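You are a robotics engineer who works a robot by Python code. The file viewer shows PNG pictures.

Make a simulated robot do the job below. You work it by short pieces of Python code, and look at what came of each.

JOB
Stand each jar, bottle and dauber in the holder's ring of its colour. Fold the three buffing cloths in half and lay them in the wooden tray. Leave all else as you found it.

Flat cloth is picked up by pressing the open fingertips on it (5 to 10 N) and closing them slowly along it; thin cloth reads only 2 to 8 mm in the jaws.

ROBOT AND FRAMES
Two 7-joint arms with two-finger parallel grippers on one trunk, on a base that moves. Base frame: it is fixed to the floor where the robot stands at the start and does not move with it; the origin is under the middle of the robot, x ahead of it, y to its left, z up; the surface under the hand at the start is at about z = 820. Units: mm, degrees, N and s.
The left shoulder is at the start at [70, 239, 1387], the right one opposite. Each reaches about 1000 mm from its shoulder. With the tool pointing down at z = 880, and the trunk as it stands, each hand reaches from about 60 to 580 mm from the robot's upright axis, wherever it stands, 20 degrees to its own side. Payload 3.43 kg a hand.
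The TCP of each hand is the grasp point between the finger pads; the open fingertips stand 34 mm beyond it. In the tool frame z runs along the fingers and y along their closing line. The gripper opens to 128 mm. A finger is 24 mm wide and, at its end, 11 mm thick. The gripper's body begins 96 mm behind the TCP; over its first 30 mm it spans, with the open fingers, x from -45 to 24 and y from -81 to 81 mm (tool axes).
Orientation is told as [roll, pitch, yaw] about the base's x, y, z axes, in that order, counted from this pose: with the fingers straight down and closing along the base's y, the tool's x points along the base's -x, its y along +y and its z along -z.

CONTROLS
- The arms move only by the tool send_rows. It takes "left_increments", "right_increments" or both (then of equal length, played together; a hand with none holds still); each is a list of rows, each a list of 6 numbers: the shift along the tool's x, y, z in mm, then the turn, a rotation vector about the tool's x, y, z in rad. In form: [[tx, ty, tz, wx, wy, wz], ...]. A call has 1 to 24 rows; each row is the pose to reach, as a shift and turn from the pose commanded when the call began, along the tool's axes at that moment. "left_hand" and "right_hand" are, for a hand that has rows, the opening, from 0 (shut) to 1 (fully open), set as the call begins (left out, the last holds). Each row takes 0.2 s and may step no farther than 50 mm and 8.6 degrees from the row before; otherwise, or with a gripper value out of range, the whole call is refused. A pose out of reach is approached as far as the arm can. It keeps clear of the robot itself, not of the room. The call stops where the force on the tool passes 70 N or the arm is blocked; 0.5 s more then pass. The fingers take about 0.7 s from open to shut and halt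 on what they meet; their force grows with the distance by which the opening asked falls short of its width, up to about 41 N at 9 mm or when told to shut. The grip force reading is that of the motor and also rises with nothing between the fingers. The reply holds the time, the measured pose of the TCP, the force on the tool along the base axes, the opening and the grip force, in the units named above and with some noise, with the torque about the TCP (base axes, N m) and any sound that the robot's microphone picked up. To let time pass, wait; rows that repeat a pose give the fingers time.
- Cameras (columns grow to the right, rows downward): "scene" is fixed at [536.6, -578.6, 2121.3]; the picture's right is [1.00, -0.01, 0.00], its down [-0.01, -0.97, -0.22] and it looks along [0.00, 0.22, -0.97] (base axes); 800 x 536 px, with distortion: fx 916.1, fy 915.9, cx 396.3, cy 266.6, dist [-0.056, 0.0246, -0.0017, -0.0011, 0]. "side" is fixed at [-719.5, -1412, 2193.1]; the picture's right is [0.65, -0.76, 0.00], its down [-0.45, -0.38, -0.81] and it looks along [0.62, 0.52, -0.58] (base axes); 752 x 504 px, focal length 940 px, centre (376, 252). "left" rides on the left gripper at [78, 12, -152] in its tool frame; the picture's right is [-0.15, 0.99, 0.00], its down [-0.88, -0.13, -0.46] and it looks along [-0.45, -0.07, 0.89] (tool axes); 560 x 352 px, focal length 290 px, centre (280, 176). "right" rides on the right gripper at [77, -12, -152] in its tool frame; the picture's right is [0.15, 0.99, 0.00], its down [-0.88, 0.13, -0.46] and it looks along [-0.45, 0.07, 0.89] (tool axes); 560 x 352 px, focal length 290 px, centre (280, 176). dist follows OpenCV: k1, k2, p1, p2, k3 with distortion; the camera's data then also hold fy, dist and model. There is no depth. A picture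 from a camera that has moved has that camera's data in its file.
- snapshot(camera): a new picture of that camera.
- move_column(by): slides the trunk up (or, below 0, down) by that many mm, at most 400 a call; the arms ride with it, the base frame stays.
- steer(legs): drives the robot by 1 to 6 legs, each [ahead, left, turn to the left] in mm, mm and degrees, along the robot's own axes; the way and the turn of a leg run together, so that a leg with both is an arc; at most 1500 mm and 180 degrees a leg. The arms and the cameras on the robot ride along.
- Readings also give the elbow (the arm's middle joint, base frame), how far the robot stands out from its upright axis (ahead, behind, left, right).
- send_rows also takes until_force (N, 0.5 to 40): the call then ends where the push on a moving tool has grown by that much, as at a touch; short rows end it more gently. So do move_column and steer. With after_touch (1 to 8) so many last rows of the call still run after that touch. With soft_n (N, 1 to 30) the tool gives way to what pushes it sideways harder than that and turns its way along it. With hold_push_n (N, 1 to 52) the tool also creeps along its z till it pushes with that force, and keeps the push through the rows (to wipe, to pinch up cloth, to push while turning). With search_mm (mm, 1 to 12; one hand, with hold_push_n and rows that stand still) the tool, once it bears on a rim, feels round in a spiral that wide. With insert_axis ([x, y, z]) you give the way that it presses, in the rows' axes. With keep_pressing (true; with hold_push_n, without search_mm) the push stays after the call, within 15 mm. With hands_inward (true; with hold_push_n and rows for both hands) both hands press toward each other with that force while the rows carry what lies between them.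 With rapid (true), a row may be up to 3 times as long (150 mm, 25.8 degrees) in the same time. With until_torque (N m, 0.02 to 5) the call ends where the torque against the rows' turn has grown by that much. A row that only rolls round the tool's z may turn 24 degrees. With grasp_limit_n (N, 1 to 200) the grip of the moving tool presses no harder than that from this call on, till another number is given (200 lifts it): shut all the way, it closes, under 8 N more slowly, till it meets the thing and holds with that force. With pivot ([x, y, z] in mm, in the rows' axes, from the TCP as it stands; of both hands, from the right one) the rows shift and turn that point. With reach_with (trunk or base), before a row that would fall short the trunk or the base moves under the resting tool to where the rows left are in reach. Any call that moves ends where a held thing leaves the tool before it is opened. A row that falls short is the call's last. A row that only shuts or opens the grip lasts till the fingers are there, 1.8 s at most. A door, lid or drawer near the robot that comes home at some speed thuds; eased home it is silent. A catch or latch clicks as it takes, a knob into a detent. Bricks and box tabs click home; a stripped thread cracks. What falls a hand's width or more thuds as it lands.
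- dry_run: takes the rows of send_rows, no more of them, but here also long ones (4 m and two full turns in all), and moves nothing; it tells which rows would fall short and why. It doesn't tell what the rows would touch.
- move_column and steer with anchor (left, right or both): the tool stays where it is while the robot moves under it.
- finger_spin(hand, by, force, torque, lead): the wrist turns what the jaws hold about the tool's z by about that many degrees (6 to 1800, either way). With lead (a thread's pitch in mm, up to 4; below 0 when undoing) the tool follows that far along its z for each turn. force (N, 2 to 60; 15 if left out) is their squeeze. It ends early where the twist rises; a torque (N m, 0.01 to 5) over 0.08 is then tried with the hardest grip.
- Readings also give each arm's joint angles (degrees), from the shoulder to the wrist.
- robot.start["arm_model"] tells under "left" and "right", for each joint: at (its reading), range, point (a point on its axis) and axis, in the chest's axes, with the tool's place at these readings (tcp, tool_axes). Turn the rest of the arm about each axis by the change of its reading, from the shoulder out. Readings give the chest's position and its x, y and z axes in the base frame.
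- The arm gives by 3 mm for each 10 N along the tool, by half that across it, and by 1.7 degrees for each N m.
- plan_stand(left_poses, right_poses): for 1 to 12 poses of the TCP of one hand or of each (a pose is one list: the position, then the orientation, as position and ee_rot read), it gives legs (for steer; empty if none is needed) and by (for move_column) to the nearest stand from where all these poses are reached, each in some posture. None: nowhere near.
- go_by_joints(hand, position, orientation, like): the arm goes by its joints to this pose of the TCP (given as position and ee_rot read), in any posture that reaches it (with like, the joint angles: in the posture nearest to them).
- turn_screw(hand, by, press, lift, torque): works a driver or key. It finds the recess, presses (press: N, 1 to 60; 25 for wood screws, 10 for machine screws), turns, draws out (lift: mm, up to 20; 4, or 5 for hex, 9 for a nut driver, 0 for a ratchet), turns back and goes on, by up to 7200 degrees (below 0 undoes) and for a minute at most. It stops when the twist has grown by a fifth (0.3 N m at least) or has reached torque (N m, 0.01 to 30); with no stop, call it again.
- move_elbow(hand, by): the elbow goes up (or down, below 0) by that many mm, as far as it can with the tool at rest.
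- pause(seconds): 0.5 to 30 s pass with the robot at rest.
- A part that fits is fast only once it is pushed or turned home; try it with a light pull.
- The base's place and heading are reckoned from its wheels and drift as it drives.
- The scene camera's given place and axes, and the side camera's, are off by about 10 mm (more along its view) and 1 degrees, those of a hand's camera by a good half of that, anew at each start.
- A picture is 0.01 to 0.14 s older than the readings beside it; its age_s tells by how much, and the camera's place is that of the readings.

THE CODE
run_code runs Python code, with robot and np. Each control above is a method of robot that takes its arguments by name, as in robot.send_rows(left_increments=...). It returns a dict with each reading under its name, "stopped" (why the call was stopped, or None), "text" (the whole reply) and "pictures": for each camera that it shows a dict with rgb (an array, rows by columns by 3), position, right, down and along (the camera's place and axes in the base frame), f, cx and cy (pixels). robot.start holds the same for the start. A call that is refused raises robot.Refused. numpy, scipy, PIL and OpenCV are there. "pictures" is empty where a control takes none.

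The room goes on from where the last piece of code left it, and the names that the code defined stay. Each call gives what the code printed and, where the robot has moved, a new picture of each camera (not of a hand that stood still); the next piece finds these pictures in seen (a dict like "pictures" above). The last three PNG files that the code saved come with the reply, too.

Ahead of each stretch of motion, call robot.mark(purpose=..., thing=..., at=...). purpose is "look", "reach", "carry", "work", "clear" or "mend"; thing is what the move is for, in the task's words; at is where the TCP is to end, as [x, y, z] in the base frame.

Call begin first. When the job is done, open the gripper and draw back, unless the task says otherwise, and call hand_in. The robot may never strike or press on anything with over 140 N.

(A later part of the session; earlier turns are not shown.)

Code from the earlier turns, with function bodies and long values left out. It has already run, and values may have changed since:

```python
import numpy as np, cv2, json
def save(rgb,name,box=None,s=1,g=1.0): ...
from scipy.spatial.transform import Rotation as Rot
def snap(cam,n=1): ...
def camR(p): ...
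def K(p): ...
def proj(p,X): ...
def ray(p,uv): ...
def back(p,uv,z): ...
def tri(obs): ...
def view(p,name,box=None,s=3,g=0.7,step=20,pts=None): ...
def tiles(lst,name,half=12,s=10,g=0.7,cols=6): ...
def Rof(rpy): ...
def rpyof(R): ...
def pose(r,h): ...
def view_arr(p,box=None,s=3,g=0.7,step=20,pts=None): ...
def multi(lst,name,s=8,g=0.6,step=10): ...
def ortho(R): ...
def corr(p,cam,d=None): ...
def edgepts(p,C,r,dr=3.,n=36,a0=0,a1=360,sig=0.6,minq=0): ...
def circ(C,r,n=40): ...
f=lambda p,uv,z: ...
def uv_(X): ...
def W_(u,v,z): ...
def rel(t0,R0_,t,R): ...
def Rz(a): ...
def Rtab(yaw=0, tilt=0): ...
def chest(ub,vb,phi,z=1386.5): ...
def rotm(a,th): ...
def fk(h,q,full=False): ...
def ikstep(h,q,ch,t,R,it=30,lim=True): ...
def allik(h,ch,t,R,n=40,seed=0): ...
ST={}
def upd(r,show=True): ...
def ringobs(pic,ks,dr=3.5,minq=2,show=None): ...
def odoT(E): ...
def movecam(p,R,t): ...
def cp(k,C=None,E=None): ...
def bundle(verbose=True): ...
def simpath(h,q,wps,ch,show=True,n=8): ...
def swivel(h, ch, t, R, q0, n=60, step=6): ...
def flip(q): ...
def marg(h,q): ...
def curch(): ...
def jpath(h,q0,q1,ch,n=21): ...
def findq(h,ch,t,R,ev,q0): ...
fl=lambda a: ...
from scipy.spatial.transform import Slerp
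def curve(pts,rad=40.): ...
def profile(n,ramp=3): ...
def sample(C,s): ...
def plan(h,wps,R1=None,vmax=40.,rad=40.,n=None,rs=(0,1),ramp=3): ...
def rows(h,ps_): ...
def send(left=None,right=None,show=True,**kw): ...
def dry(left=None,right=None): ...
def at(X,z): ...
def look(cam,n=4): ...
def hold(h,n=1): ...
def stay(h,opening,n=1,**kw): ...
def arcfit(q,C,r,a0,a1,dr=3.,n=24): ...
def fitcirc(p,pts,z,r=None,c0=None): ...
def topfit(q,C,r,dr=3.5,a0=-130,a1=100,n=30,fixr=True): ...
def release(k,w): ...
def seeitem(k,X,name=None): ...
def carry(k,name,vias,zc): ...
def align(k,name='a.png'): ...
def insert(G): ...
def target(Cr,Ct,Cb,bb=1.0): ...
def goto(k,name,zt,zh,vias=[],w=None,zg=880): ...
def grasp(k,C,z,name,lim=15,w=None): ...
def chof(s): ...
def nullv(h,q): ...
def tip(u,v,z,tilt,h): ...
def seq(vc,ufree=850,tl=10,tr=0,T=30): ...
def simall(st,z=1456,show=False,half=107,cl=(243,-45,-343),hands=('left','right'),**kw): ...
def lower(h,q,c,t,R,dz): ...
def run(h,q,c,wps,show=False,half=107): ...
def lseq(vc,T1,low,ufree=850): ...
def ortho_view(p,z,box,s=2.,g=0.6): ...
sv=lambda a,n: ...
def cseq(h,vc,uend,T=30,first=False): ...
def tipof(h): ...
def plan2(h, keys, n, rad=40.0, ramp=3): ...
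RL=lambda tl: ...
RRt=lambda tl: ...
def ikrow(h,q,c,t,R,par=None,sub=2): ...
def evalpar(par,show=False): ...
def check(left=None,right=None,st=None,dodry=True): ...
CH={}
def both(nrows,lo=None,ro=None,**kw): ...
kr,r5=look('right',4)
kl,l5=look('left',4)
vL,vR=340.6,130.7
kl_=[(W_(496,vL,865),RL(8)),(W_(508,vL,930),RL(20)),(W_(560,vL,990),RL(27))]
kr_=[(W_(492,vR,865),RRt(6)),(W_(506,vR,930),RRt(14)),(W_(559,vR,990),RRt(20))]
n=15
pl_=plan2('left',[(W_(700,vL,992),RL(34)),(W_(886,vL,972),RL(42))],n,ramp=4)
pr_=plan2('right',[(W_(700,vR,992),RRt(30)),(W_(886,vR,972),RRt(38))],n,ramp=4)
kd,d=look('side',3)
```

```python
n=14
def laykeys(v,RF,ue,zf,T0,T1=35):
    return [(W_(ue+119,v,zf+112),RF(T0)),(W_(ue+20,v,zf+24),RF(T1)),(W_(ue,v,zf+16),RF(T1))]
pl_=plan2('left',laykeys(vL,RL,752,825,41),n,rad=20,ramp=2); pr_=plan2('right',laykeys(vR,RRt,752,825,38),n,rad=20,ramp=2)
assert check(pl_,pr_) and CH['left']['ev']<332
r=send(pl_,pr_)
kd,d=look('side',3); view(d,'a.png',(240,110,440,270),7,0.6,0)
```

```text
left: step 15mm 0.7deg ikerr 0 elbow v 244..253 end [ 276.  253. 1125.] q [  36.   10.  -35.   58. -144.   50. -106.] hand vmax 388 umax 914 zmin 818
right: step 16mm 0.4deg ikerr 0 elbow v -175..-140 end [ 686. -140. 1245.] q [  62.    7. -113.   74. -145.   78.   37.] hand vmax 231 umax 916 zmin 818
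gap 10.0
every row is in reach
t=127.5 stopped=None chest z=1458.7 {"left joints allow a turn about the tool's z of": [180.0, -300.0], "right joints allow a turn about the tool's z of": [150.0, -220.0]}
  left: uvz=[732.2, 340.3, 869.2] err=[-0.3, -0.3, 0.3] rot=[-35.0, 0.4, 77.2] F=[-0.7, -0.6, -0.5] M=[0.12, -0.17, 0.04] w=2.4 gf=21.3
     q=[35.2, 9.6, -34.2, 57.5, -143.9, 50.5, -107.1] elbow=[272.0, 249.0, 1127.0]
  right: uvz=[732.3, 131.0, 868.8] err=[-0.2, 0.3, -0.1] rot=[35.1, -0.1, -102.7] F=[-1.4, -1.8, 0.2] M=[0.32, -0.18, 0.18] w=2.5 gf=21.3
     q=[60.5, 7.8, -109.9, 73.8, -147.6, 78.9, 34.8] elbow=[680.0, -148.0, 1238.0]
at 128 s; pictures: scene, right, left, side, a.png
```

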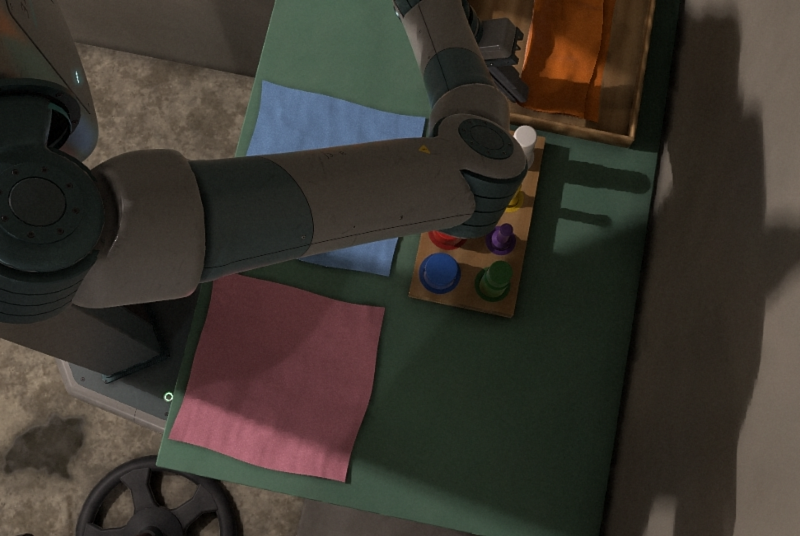

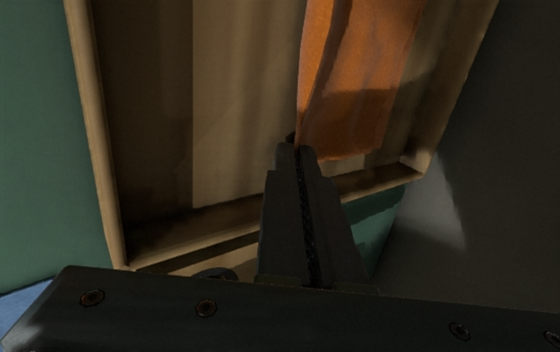

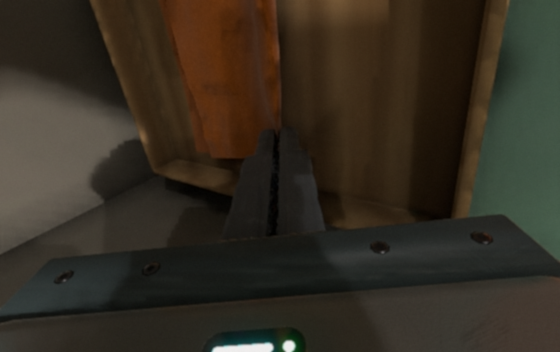

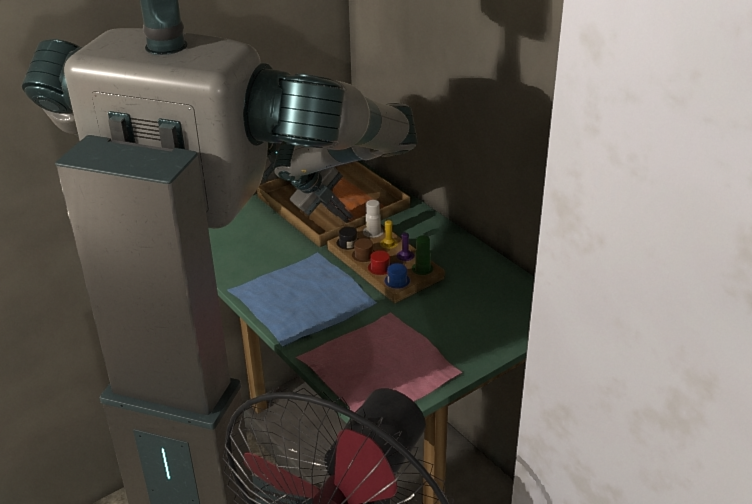

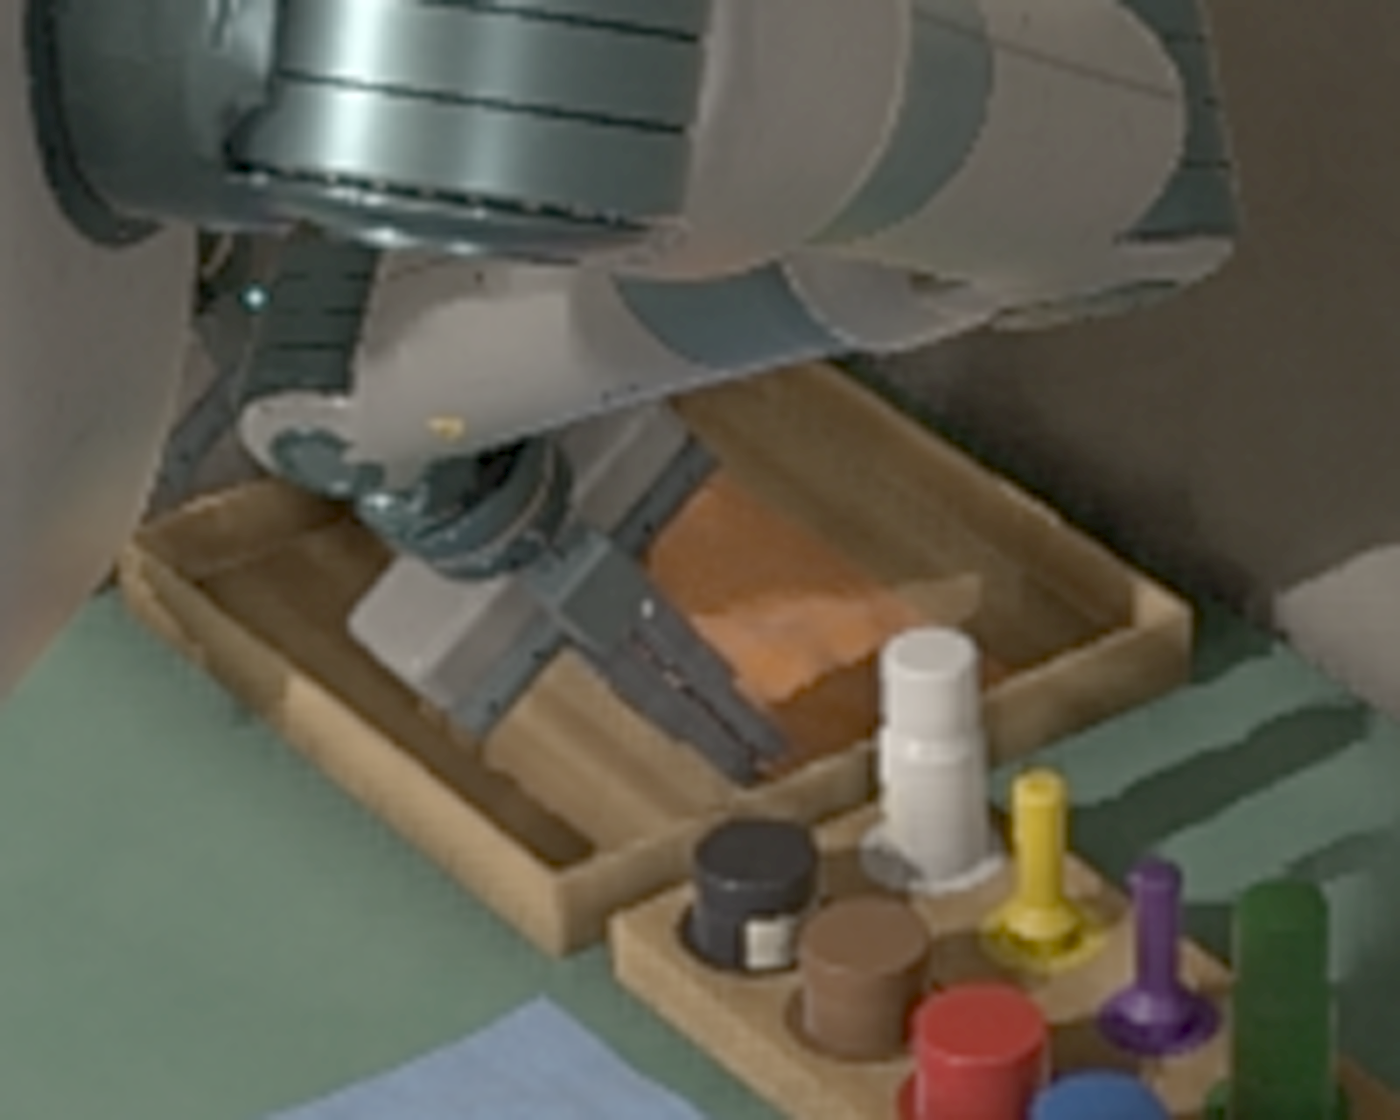

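```python
robot.mark(purpose='clear',thing='folded orange cloth',at=fl(W_(660,vR,945)))
r=both(1,18/128)
n=7
kk_=lambda v,RF,T:[(W_(728,v,858),RF(34)),(W_(675,v,915),RF(T))]
pl_=plan2('left',kk_(vL-2,RL,27),n,rad=15,ramp=2); pr_=plan2('right',kk_(vR-2,RRt,25),n,rad=15,ramp=2)
assert check(pl_,pr_) and CH['left']['ev']<332
r=send(pl_,pr_)
kr,r5=look('right',4); kl,l5=look('left',4); ks,s5=look('scene',4)
sv(np.hstack([ortho_view(p,828,(630,950,70,410),1.7,0.55) for p in (l5,r5,s5)]),'a.png')
kd,d=look('side',3); view(d,'b.png',(240,110,440,270),7,0.6,0)
```

```text
t=128.1 stopped=None
  left: uvz=[732.4, 340.0, 868.7] rot=[-35.0, 0.5, 77.2] F=[-0.6, -0.5, -0.4] M=[0.1, -0.14, 0.02] w=18.3 gf=0.0 elbow=[274.0, 248.0, 1127.0]
  right: uvz=[732.4, 130.9, 868.8] rot=[35.0, -0.2, -102.7] F=[-1.2, -1.7, 0.5] M=[0.3, -0.14, 0.18] w=18.5 gf=0.1 elbow=[680.0, -148.0, 1238.0]
left: step 20mm 1.9deg ikerr 0 elbow v 252..292 end [ 219.  292. 1124.] q [  33.   19.  -36.   82. -145.   73.  -95.] hand vmax 387 umax 780 zmin 822
right: step 20mm 2.4deg ikerr 0 elbow v -153..-145 end [ 710. -153. 1274.] q [  66.   11. -105.   91. -136.   87.   37.] hand vmax 231 umax 780 zmin 822
gap 10.0
every row is in reach
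t=130.0 stopped=None chest z=1458.7 {"left joints allow a turn about the tool's z of": [150.0, -290.0], "right joints allow a turn about the tool's z of": [160.0, -230.0]}
  left: uvz=[658.7, 338.6, 945.6] err=[-0.9, -0.0, 0.3] rot=[-27.2, -0.2, 77.1] F=[-0.6, -0.4, 0.1] M=[0.1, -0.1, 0.0] w=18.3 gf=0.1
     q=[31.9, 18.2, -34.1, 82.9, -146.0, 73.5, -95.9] elbow=[215.0, 285.0, 1123.0]
  right: uvz=[660.9, 128.9, 945.9] err=[0.3, 0.2, 0.1] rot=[25.1, 0.0, -103.0] F=[-1.0, -1.4, 0.1] M=[0.27, -0.15, 0.08] w=18.5 gf=0.1
     q=[65.5, 10.8, -104.5, 91.4, -136.8, 87.5, 37.1] elbow=[706.0, -156.0, 1274.0]
at 130 s; pictures: scene, right, left, side, a.png, b.png
```

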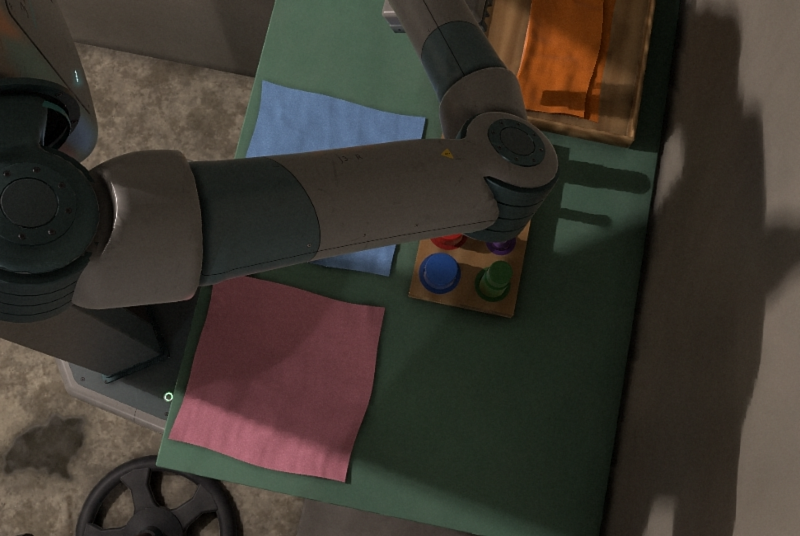

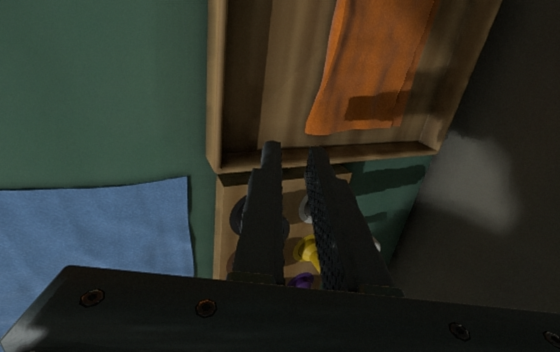

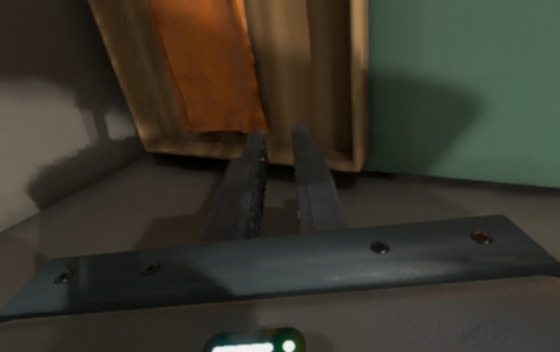

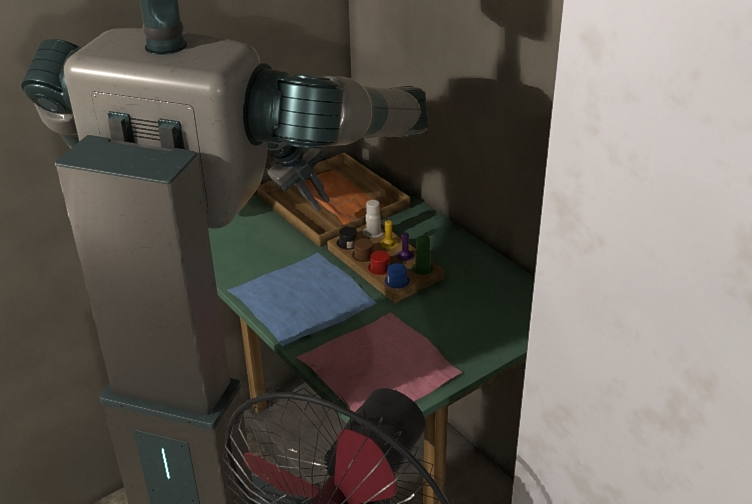

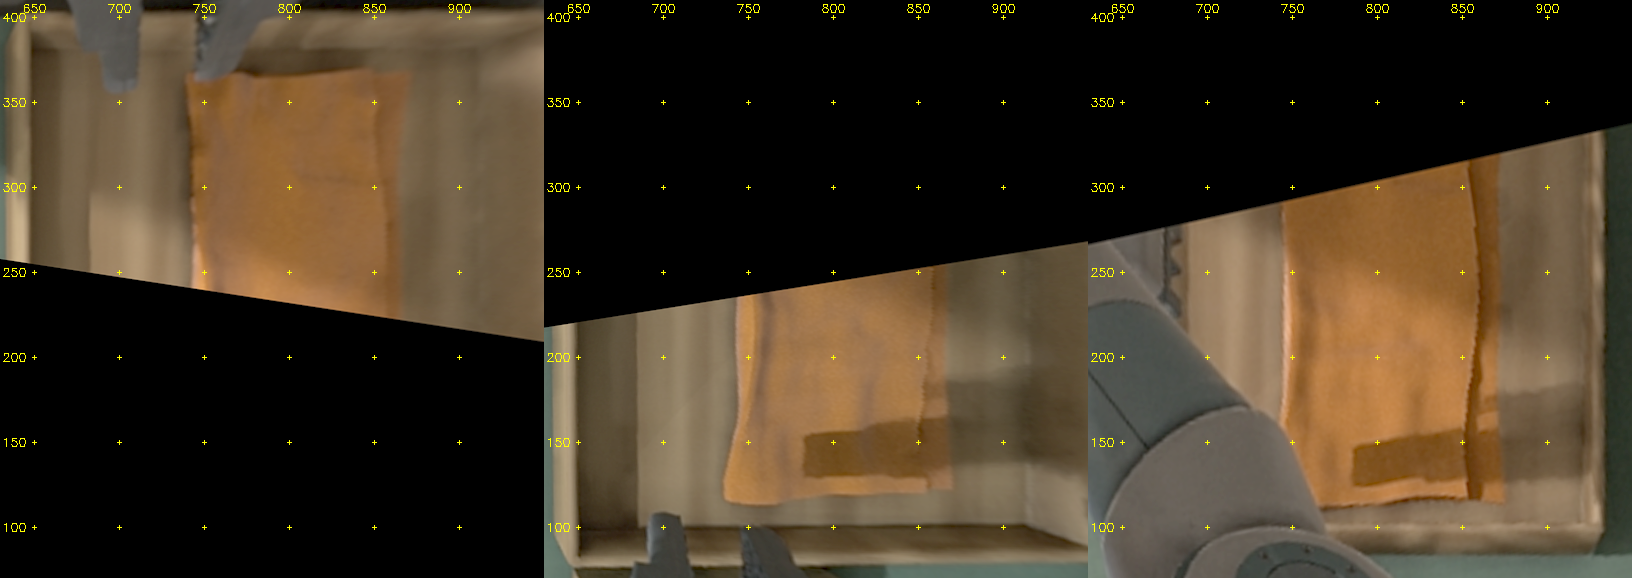

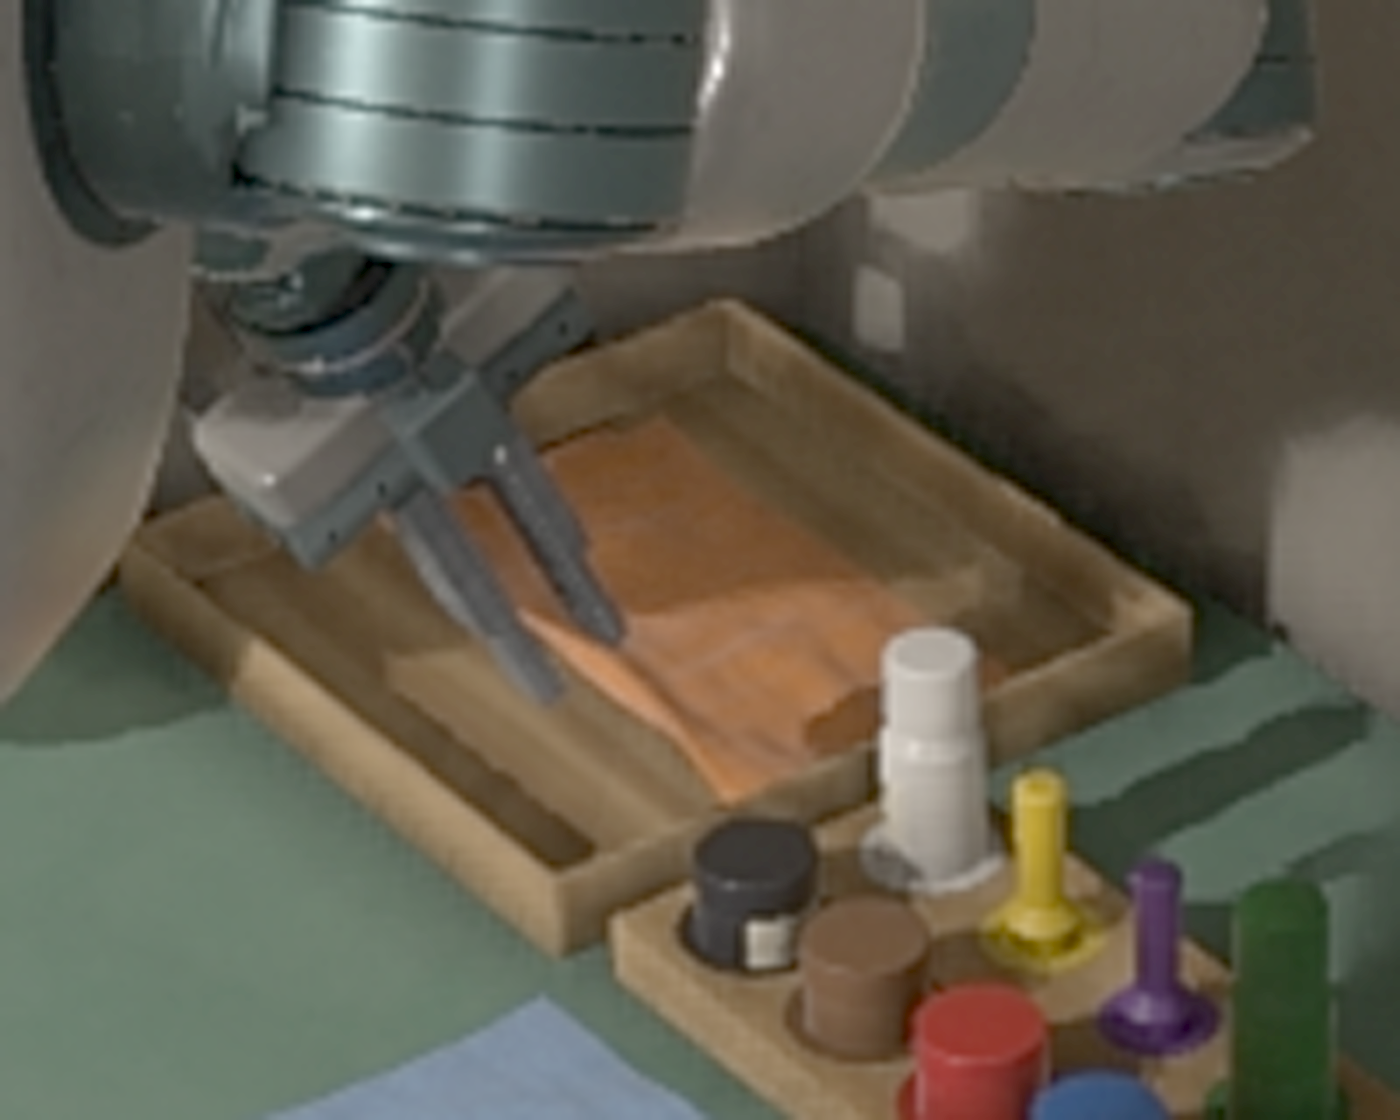

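```python
print(ST['t'],uv_(ST['left_position']).round(1),uv_(ST['right_position']).round(1),ST['left_grip_width'],ST['right_grip_width'])
kr,r6=look('right',3); print('camera still at',np.round(r6['position']-r5['position'],1))
def simkeys(h,q,c,keys,n,rad=40,ramp=3,show=True,nm=''):
    T,R=fk(h,q); R=c[1]@R; t0=c[1]@T+c[0]+34*R[:,2]
    P_=[t0]+[k[0] for k in keys]; Rs=[R]+[k[1] for k in keys]
    C=curve(P_,rad); d=np.r_[0,np.cumsum(np.linalg.norm(np.diff(np.array(P_),axis=0),axis=1)+1e-6)]; d/=d[-1]
    s=np.clip(profile(n,ramp),0,1); ps_=[(p-34*R[:,2],R) for p,R in zip(sample(C,s),Slerp(d,Rot.from_matrix(np.array(Rs)))(s).as_matrix())]
    E=[];er=0;mm=99
    for t,R in ps_+ps_[-1:]*2:
        q,e,pts=ikrow(h,q,c,t,R); E.append(uv_(pts[3])); er=max(er,e); mm=min(mm,marg(h,q))
    E=np.array(E)
    if show: print(f"  {h} {nm}: elbow v {E[:,1].min():.0f}..{E[:,1].max():.0f} end {E[-1].round(0)} q {q.round(0)} err {er:.0f} margin {mm:.0f}")
    return q,E[:,1].max(),er
c=chof(ST)
for TL in (10,18,26):
    print('tilt',TL); q=np.array(ST['left_joint angles']); v=48
    q,*_=simkeys('left',q,c,[(W_(575,320,895),RL(16)),(W_(505,v+20,868),RL(6)),(W_(496,v,840),RL(0))],13,nm='approach')
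    q,*_=simkeys('left',q,c,[(W_(496,v,822),RL(0))],8,nm='pinch')
    q1,*_=simkeys('left',q,c,[(W_(498,v,865),RL(TL*.4)),(W_(560,v,960),RL(TL))],10,nm='lift')
    simkeys('left',q1,c,[(W_(595,230,975),RL(27)),(W_(620,340,985),RL(32)),(W_(815,340,978),RL(38))],18,nm='carry')
    q2,*_=simkeys('left',q1,c,[(W_(590,170,970),RL(27))],8,nm='half')
    T,R=fk('left',q2); q2=lower('left',q2,c,c[1]@T+c[0],c[1]@R,400); print('   lowered',uv_(c[1]@fk('left',q2,True)[2][3]+c[0]).round(0))
    simkeys('left',q2,c,[(W_(620,340,985),RL(32)),(W_(815,340,978),RL(38))],14,nm='rest')
q=np.array(ST['right_joint angles']); v=-162
q,*_=simkeys('right',q,c,[(W_(575,110,895),RRt(12)),(W_(503,v+20,868),RRt(0)),(W_(493,v,840),RRt(0))],13,nm='approach')
q,*_=simkeys('right',q,c,[(W_(493,v,822),RRt(0))],8,nm='pinch')
q,*_=simkeys('right',q,c,[(W_(496,v,865),RRt(0)),(W_(560,v,960),RRt(0))],10,nm='lift')
q,*_=simkeys('right',q,c,[(W_(595,20,975),RRt(10)),(W_(620,130,985),RRt(22)),(W_(815,130,978),RRt(35))],18,nm='carry')
```

```text
130.0 [658.7 338.6 945.6] [660.9 128.9 945.9] 18.3 18.5
camera still at [0. 0. 0.]
tilt 10
  left approach: elbow v 220..295 end [ 214.  234. 1088.] q [  28.   14.  -70.  103. -149.   99.  -54.] err 0 margin 9
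  left pinch: elbow v 238..251 end [ 226.  251. 1101.] q [  32.   15.  -76.  100. -146.   93.  -50.] err 0 margin 15
  left lift: elbow v 253..291 end [ 288.  291. 1160.] q [  44.   15.  -76.  113. -139.   99.  -40.] err 0 margin 14
  left carry: elbow v 297..411 end [ 313.  344. 1235.] q [  56.   19.  -67.   65. -128.   48.  -83.] err 0 margin 16
  left half: elbow v 296..370 end [ 196.  370. 1188.] q [  44.   32.  -73.  116. -146.   77.  -48.] err 0 margin 16
   lowered [ 168.  177. 1053.]
  left rest: elbow v 194..293 end [ 319.  269. 1165.] q [  43.    8.  -33.   65. -145.   62. -101.] err 0 margin 2
tilt 18
  left approach: elbow v 220..295 end [ 214.  234. 1088.] q [  28.   14.  -70.  103. -149.   99.  -54.] err 0 margin 9
  left pinch: elbow v 238..251 end [ 226.  251. 1101.] q [  32.   15.  -76.  100. -146.   93.  -50.] err 0 margin 15
  left lift: elbow v 254..299 end [ 260.  299. 1150.] q [  42.   18.  -78.  118. -148.   94.  -39.] err 0 margin 14
  left carry: elbow v 305..415 end [ 314.  347. 1239.] q [  57.   19.  -69.   65. -127.   47.  -82.] err 0 margin 15
  left half: elbow v 304..374 end [ 198.  374. 1194.] q [  45.   32.  -75.  116. -146.   76.  -47.] err 0 margin 15
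   lowered [ 169.  175. 1052.]
  left rest: elbow v 192..292 end [ 319.  268. 1165.] q [  43.    8.  -33.   65. -145.   62. -101.] err 0 margin 2
tilt 26
  left approach: elbow v 220..295 end [ 214.  234. 1088.] q [  28.   14.  -70.  103. -149.   99.  -54.] err 0 margin 9
  left pinch: elbow v 238..251 end [ 226.  251. 1101.] q [  32.   15.  -76.  100. -146.   93.  -50.] err 0 margin 15
  left lift: elbow v 255..318 end [ 243.  318. 1156.] q [  43.   22.  -84.  122. -156.   87.  -34.] err 0 margin 7
  left carry: elbow v 325..429 end [ 318.  358. 1260.] q [  61.   20.  -77.   65. -123.   43.  -78.] err 0 margin 8
  left half: elbow v 323..389 end [ 210.  389. 1219.] q [  51.   33.  -82.  116. -145.   73.  -42.] err 0 margin 8
   lowered [ 169.  174. 1052.]
  left rest: elbow v 192..292 end [ 319.  268. 1165.] q [  43.    8.  -33.   65. -145.   62. -101.] err 0 margin 2
  right approach: elbow v -395..-155 end [ 716. -394. 1213.] q [  48.   39. -112.  127. -147.   77.   47.] err 0 margin 15
  right pinch: elbow v -394..-391 end [ 713. -391. 1208.] q [  47.   39. -113.  124. -148.   75.   47.] err 0 margin 15
  right lift: elbow v -422..-392 end [ 761. -422. 1308.] q [  63.   48. -107.  138. -131.   80.   42.] err 0 margin 5
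  right carry: elbow v -415..-141 end [ 743. -168. 1336.] q [  75.   15. -108.   86. -137.   83.   30.] err 0 margin 5
at 130 s; pictures: none, as the robot has not moved
```

```python
PL,PR=(496,48),(492.5,-162)
n=13
pl_=plan2('left',[(W_(580,325,897),RL(16)),(W_(505,PL[1]+25,872),RL(6)),(W_(*PL,845),RL(0))],n)
pr_=plan2('right',[(W_(580,114,897),RRt(13)),(W_(502,PR[1]+25,872),RRt(2)),(W_(*PR,845),RRt(0))],n)
ok=check(pl_,pr_)
q=CH['left']['q']; c=chof(ST)
q,*_=simkeys('left',q,c,[(W_(*PL,822),RL(0))],8,nm='pinch')
for vs in (90,110):
    q1,*_=simkeys('left',q,c,[(W_(498,48,865),RL(4)),(W_(540,50,940),RL(13)),(W_(585,vs,965),RL(20))],12,nm='lift')
    T,R=fk('left',q1); q2=lower('left',q1,c,c[1]@T+c[0],c[1]@R,400); print('   lowered',uv_(c[1]@fk('left',q2,True)[2][3]+c[0]).round(0),q2.round(0))
    simkeys('left',q2,c,[(W_(615,320,985),RL(30)),(W_(680,340,985),RL(34)),(W_(820,340,980),RL(38))],15,nm='rest')
assert ok and CH['left']['ev']<330 and max(CH[h]['step'] for h in CH)<49
robot.mark(purpose='reach',thing='blue buffing cloth',at=fl(W_(*PR,856)))
r=send(pl_,pr_,left_hand=58/128,right_hand=58/128)
kr,r5=look('right',4); kl,l5=look('left',4)
sv(np.vstack([ortho_view(l5,821.5,(330,680,-40,110),3.,0.6),ortho_view(r5,821.5,(330,680,-240,-70),3.,0.6)]),'a.png')
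```

```text
left: step 38mm 4.2deg ikerr 0 elbow v 221..296 end [ 216.  236. 1089.] q [  28.   14.  -70.  103. -148.   99.  -53.] hand vmax 384 umax 703 zmin 845
right: step 38mm 4.5deg ikerr 0 elbow v -393..-154 end [ 719. -392. 1216.] q [  48.   39. -112.  128. -147.   77.   48.] hand vmax 228 umax 704 zmin 845
gap 9.0
every row is in reach
  left pinch: elbow v 240..251 end [ 226.  251. 1101.] q [  32.   15.  -76.  100. -146.   93.  -50.] err 0 margin 15
  left lift: elbow v 254..318 end [ 250.  318. 1160.] q [  43.   21.  -74.  116. -146.   90.  -44.] err 0 margin 16
   lowered [ 207.  187. 1066.] [  21.    9.  -46.  116. -162.  103.  -72.]
  left rest: elbow v 208..336 end [ 320.  289. 1182.] q [  47.   11.  -41.   64. -141.   59.  -96.] err 0 margin 3
  left lift: elbow v 254..327 end [ 240.  327. 1163.] q [  43.   23.  -73.  115. -145.   89.  -47.] err 0 margin 17
   lowered [ 201.  181. 1062.] [  20.    8.  -42.  115. -163.  103.  -76.]
  left rest: elbow v 204..324 end [ 321.  281. 1176.] q [  46.   10.  -38.   64. -142.   60.  -98.] err 0 margin 3
t=133.6 stopped=None chest z=1458.4 {"left joints allow a turn about the tool's z of": [170.0, -240.0], "right joints allow a turn about the tool's z of": [180.0, -250.0]}
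  left: uvz=[496.7, 46.8, 880.0] err=[0.7, -1.2, 1.0] rot=[0.2, -0.1, 77.2] F=[1.0, -0.1, -0.2] M=[0.03, 0.17, -0.02] w=58.4 gf=0.2
     q=[34.2, 15.8, -77.4, 103.1, -143.3, 95.1, -47.1] elbow=[234.0, 261.0, 1115.0]
  right: uvz=[492.4, -162.9, 878.6] err=[-0.1, -0.9, -0.4] rot=[-0.2, 0.1, -102.9] F=[0.4, 0.2, 0.6] M=[-0.02, 0.09, 0.01] w=57.5 gf=0.0
     q=[48.0, 39.6, -111.8, 127.6, -147.0, 77.3, 47.3] elbow=[715.0, -396.0, 1216.0]
at 134 s; pictures: scene, right, left, side, a.png
```

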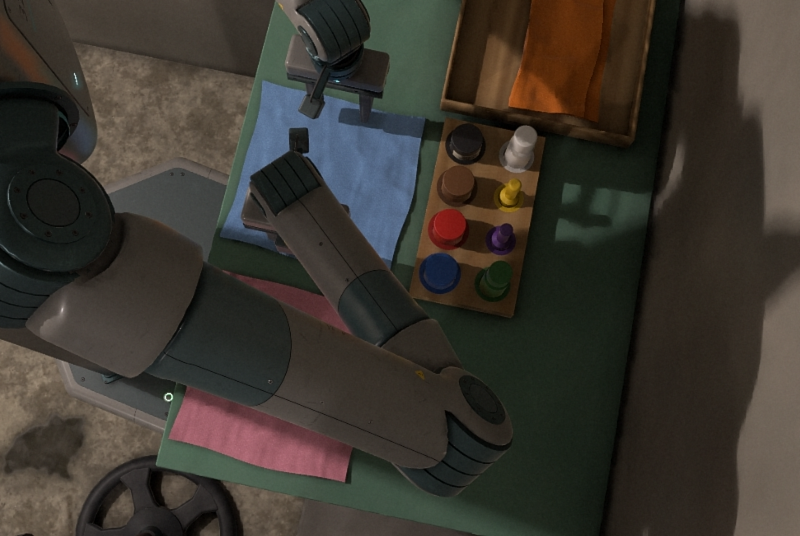

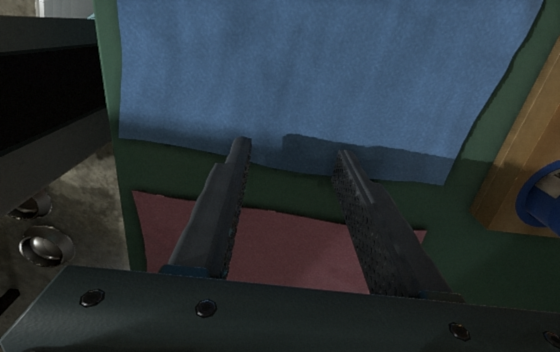

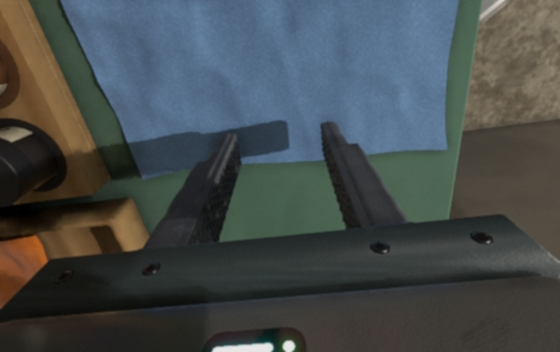

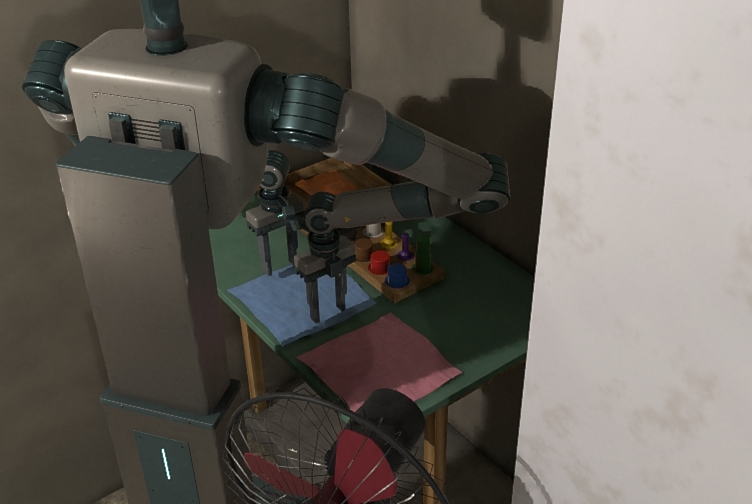

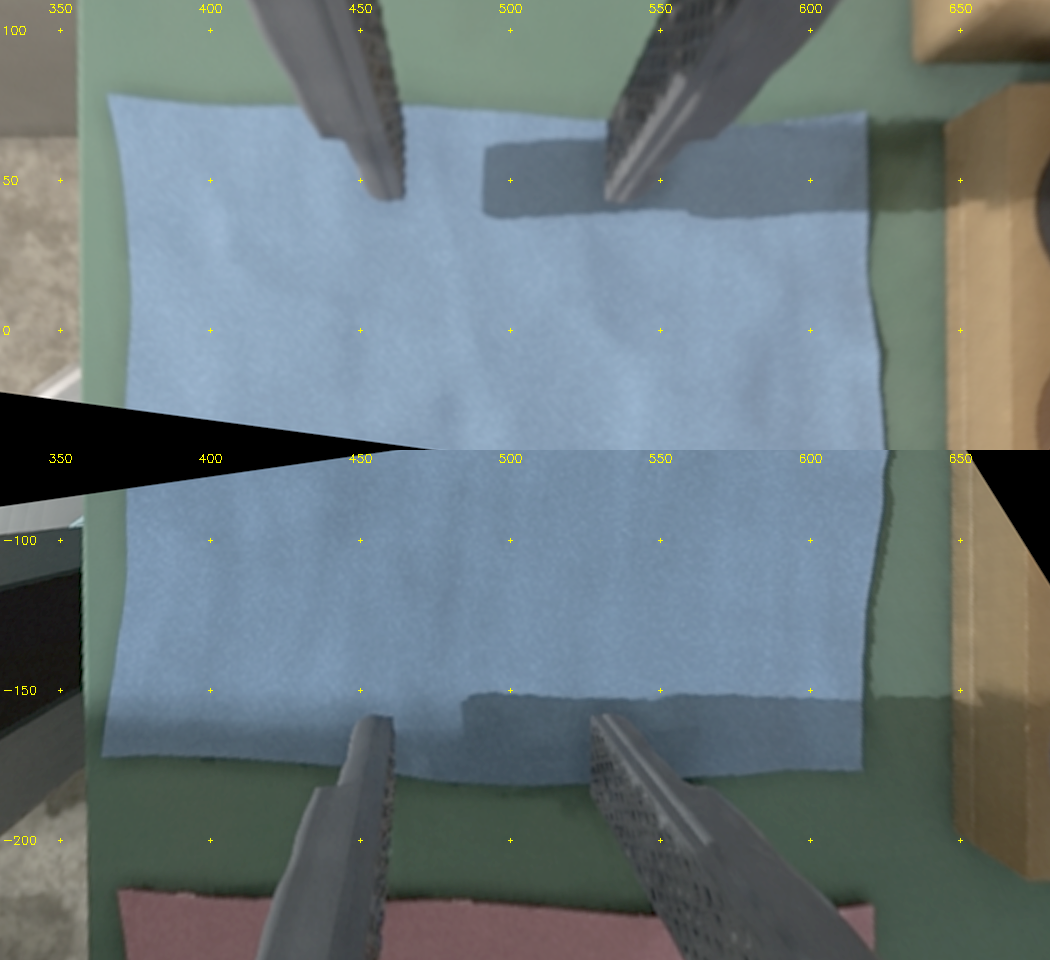

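```python
print('bowls',uv_(back(r5,[(47,245),(30,205)],40)).round(0))
def pinch(PL,PR,name):
    pl_=plan2('left',[(W_(*PL,828),RL(0))],3,ramp=1); pr_=plan2('right',[(W_(*PR,828),RRt(0))],3,ramp=1)
    r=send(pl_+pl_[-1:]*5,pr_+pr_[-1:]*5,hold_push_n=7)
    assert all(4<r[h+'_force'][2]<12 for h in('left','right'))
    robot.mark(purpose='work',thing=name+' (pinch up its middle line to fold it)',at=fl(W_(*PR,856)))
    return both(10,0.0,hold_push_n=8,grasp_limit_n=20)
r=pinch((494.3,50),(490.5,-160),'blue buffing cloth')
kr,r5=look('right',4); kl,l5=look('left',4)
sv(np.vstack([ortho_view(l5,821.5,(330,680,-55,100),3.,0.6),ortho_view(r5,821.5,(330,680,-210,-55),3.,0.6)]),'a.png')
```

```text
bowls [[ -410. -1060.    40.]
 [ -432.  -855.    40.]]
t=135.5 stopped=None chest z=1458.3 {'left_mean force': [-0.24, -0.51, 8.49], 'right_mean force': [0.6, 0.17, 6.74], "left joints allow a turn about the tool's z of": [170.0, -240.0], "right joints allow a turn about the tool's z of": [170.0, -250.0]}
  left: uvz=[494.3, 50.5, 855.3] err=[0.0, 0.5, -6.7] rot=[0.1, -0.1, 77.1] F=[-0.3, -1.0, 6.7] M=[0.04, 0.08, -0.01] w=58.4 gf=0.0
     q=[33.3, 16.1, -78.4, 99.9, -144.3, 91.5, -48.4] elbow=[228.0, 259.0, 1111.0]
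  right: uvz=[489.8, -158.9, 855.8] err=[-0.7, 1.1, -6.2] rot=[0.0, 0.0, -102.9] F=[0.3, 0.2, 6.9] M=[-0.19, -0.01, 0.01] w=57.5 gf=0.2
     q=[46.2, 38.2, -111.7, 123.8, -148.2, 75.6, 46.5] elbow=[707.0, -392.0, 1204.0]
t=140.2 stopped=None
  left: uvz=[494.2, 50.7, 855.3] rot=[0.0, 0.0, 77.0] F=[-0.4, -1.1, 7.8] M=[0.03, 0.1, 0.0] w=3.5 gf=20.9 elbow=[227.0, 260.0, 1111.0]
  right: uvz=[489.9, -158.1, 855.7] rot=[-0.1, -0.1, -102.7] F=[1.2, 0.2, 8.3] M=[-0.18, 0.08, 0.0] w=2.7 gf=20.9 elbow=[707.0, -392.0, 1204.0]
at 140 s; pictures: scene, right, left, side, a.png
```

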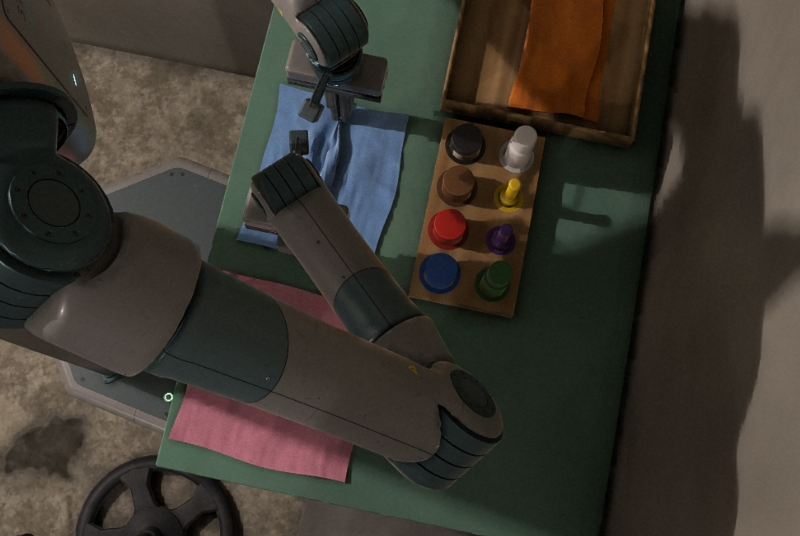

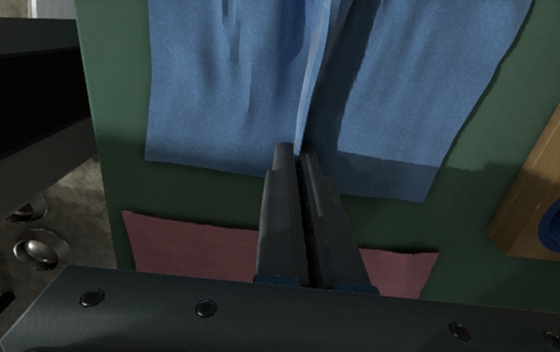

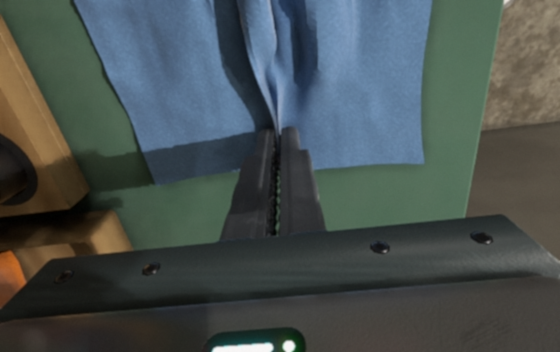

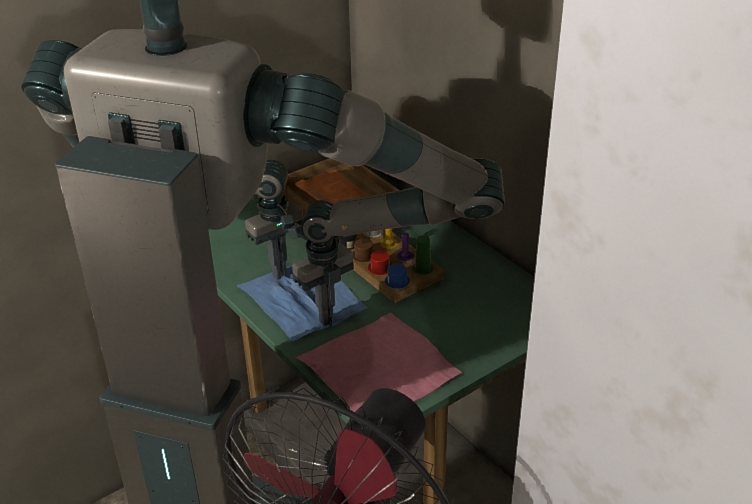

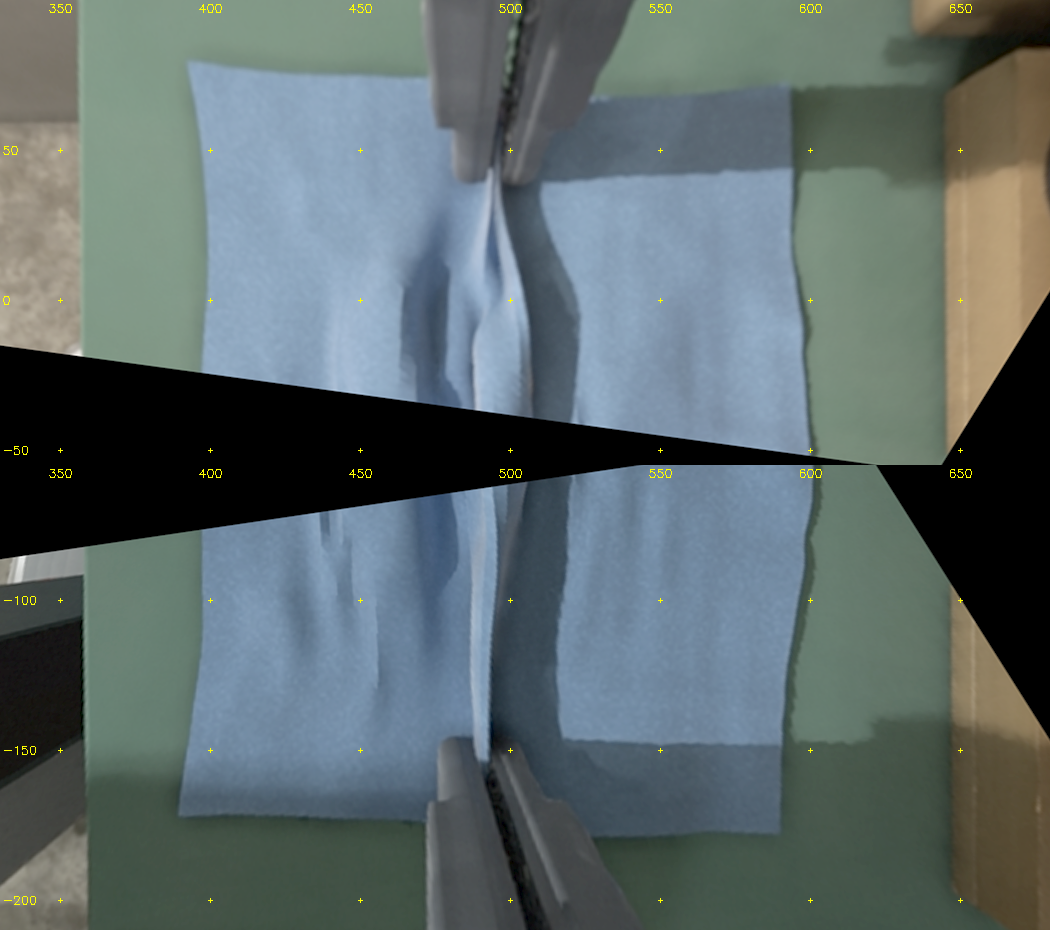

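```python
SP=209.
def pair(keys,n,**kw):
    # keys: (u, v of left tip, z, left tilt, right tilt)
    return (plan2('left',[(W_(u,v,z),RL(a)) for u,v,z,a,b in keys],n,**kw),plan2('right',[(W_(u-2,v-SP,z),RRt(b)) for u,v,z,a,b in keys],n,**kw))
pl_,pr_=pair([(497,50.7,865,4,0),(538,52,925,12,0),(585,100,955,19,4)],12)
assert check(pl_,pr_) and CH['left']['ev']<334
robot.mark(purpose='work',thing='blue buffing cloth (lift by its middle line, folding it in half)',at=fl(pr_[-1][0]))
r=send(pl_,pr_)
kd,d=look('side',3); view(d,'a.png',(210,140,430,320),6,0.6,0)
```

```text
left: step 20mm 2.3deg ikerr 0 elbow v 261..319 end [ 244.  319. 1161.] q [  43.   22.  -74.  113. -145.   88.  -46.] hand vmax 147 umax 623 zmin 825
right: step 20mm 1.1deg ikerr 0 elbow v -403..-373 end [ 763. -373. 1296.] q [  63.   41. -104.  131. -129.   84.   42.] hand vmax -9 umax 655 zmin 826
gap 9.0
every row is in reach
t=143.1 stopped=None chest z=1458.3 {"left joints allow a turn about the tool's z of": [190.0, -250.0], "right joints allow a turn about the tool's z of": [160.0, -240.0]}
  left: uvz=[573.6, 100.3, 984.1] err=[-0.4, 0.3, -3.0] rot=[-19.0, -0.1, 77.1] F=[-0.5, -1.6, -0.9] M=[0.09, -0.07, -0.01] w=3.4 gf=21.2
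     q=[40.8, 21.3, -72.2, 113.7, -146.8, 89.2, -47.4] elbow=[237.0, 313.0, 1154.0]
  right: uvz=[580.9, -110.3, 987.2] err=[0.2, -1.3, -1.7] rot=[3.8, 0.3, -103.2] F=[0.6, 1.0, -0.1] M=[0.03, 0.08, -0.01] w=2.7 gf=20.9
     q=[62.8, 41.5, -104.3, 132.0, -130.5, 83.6, 42.4] elbow=[761.0, -377.0, 1295.0]
at 143 s; pictures: scene, right, left, side, a.png
```

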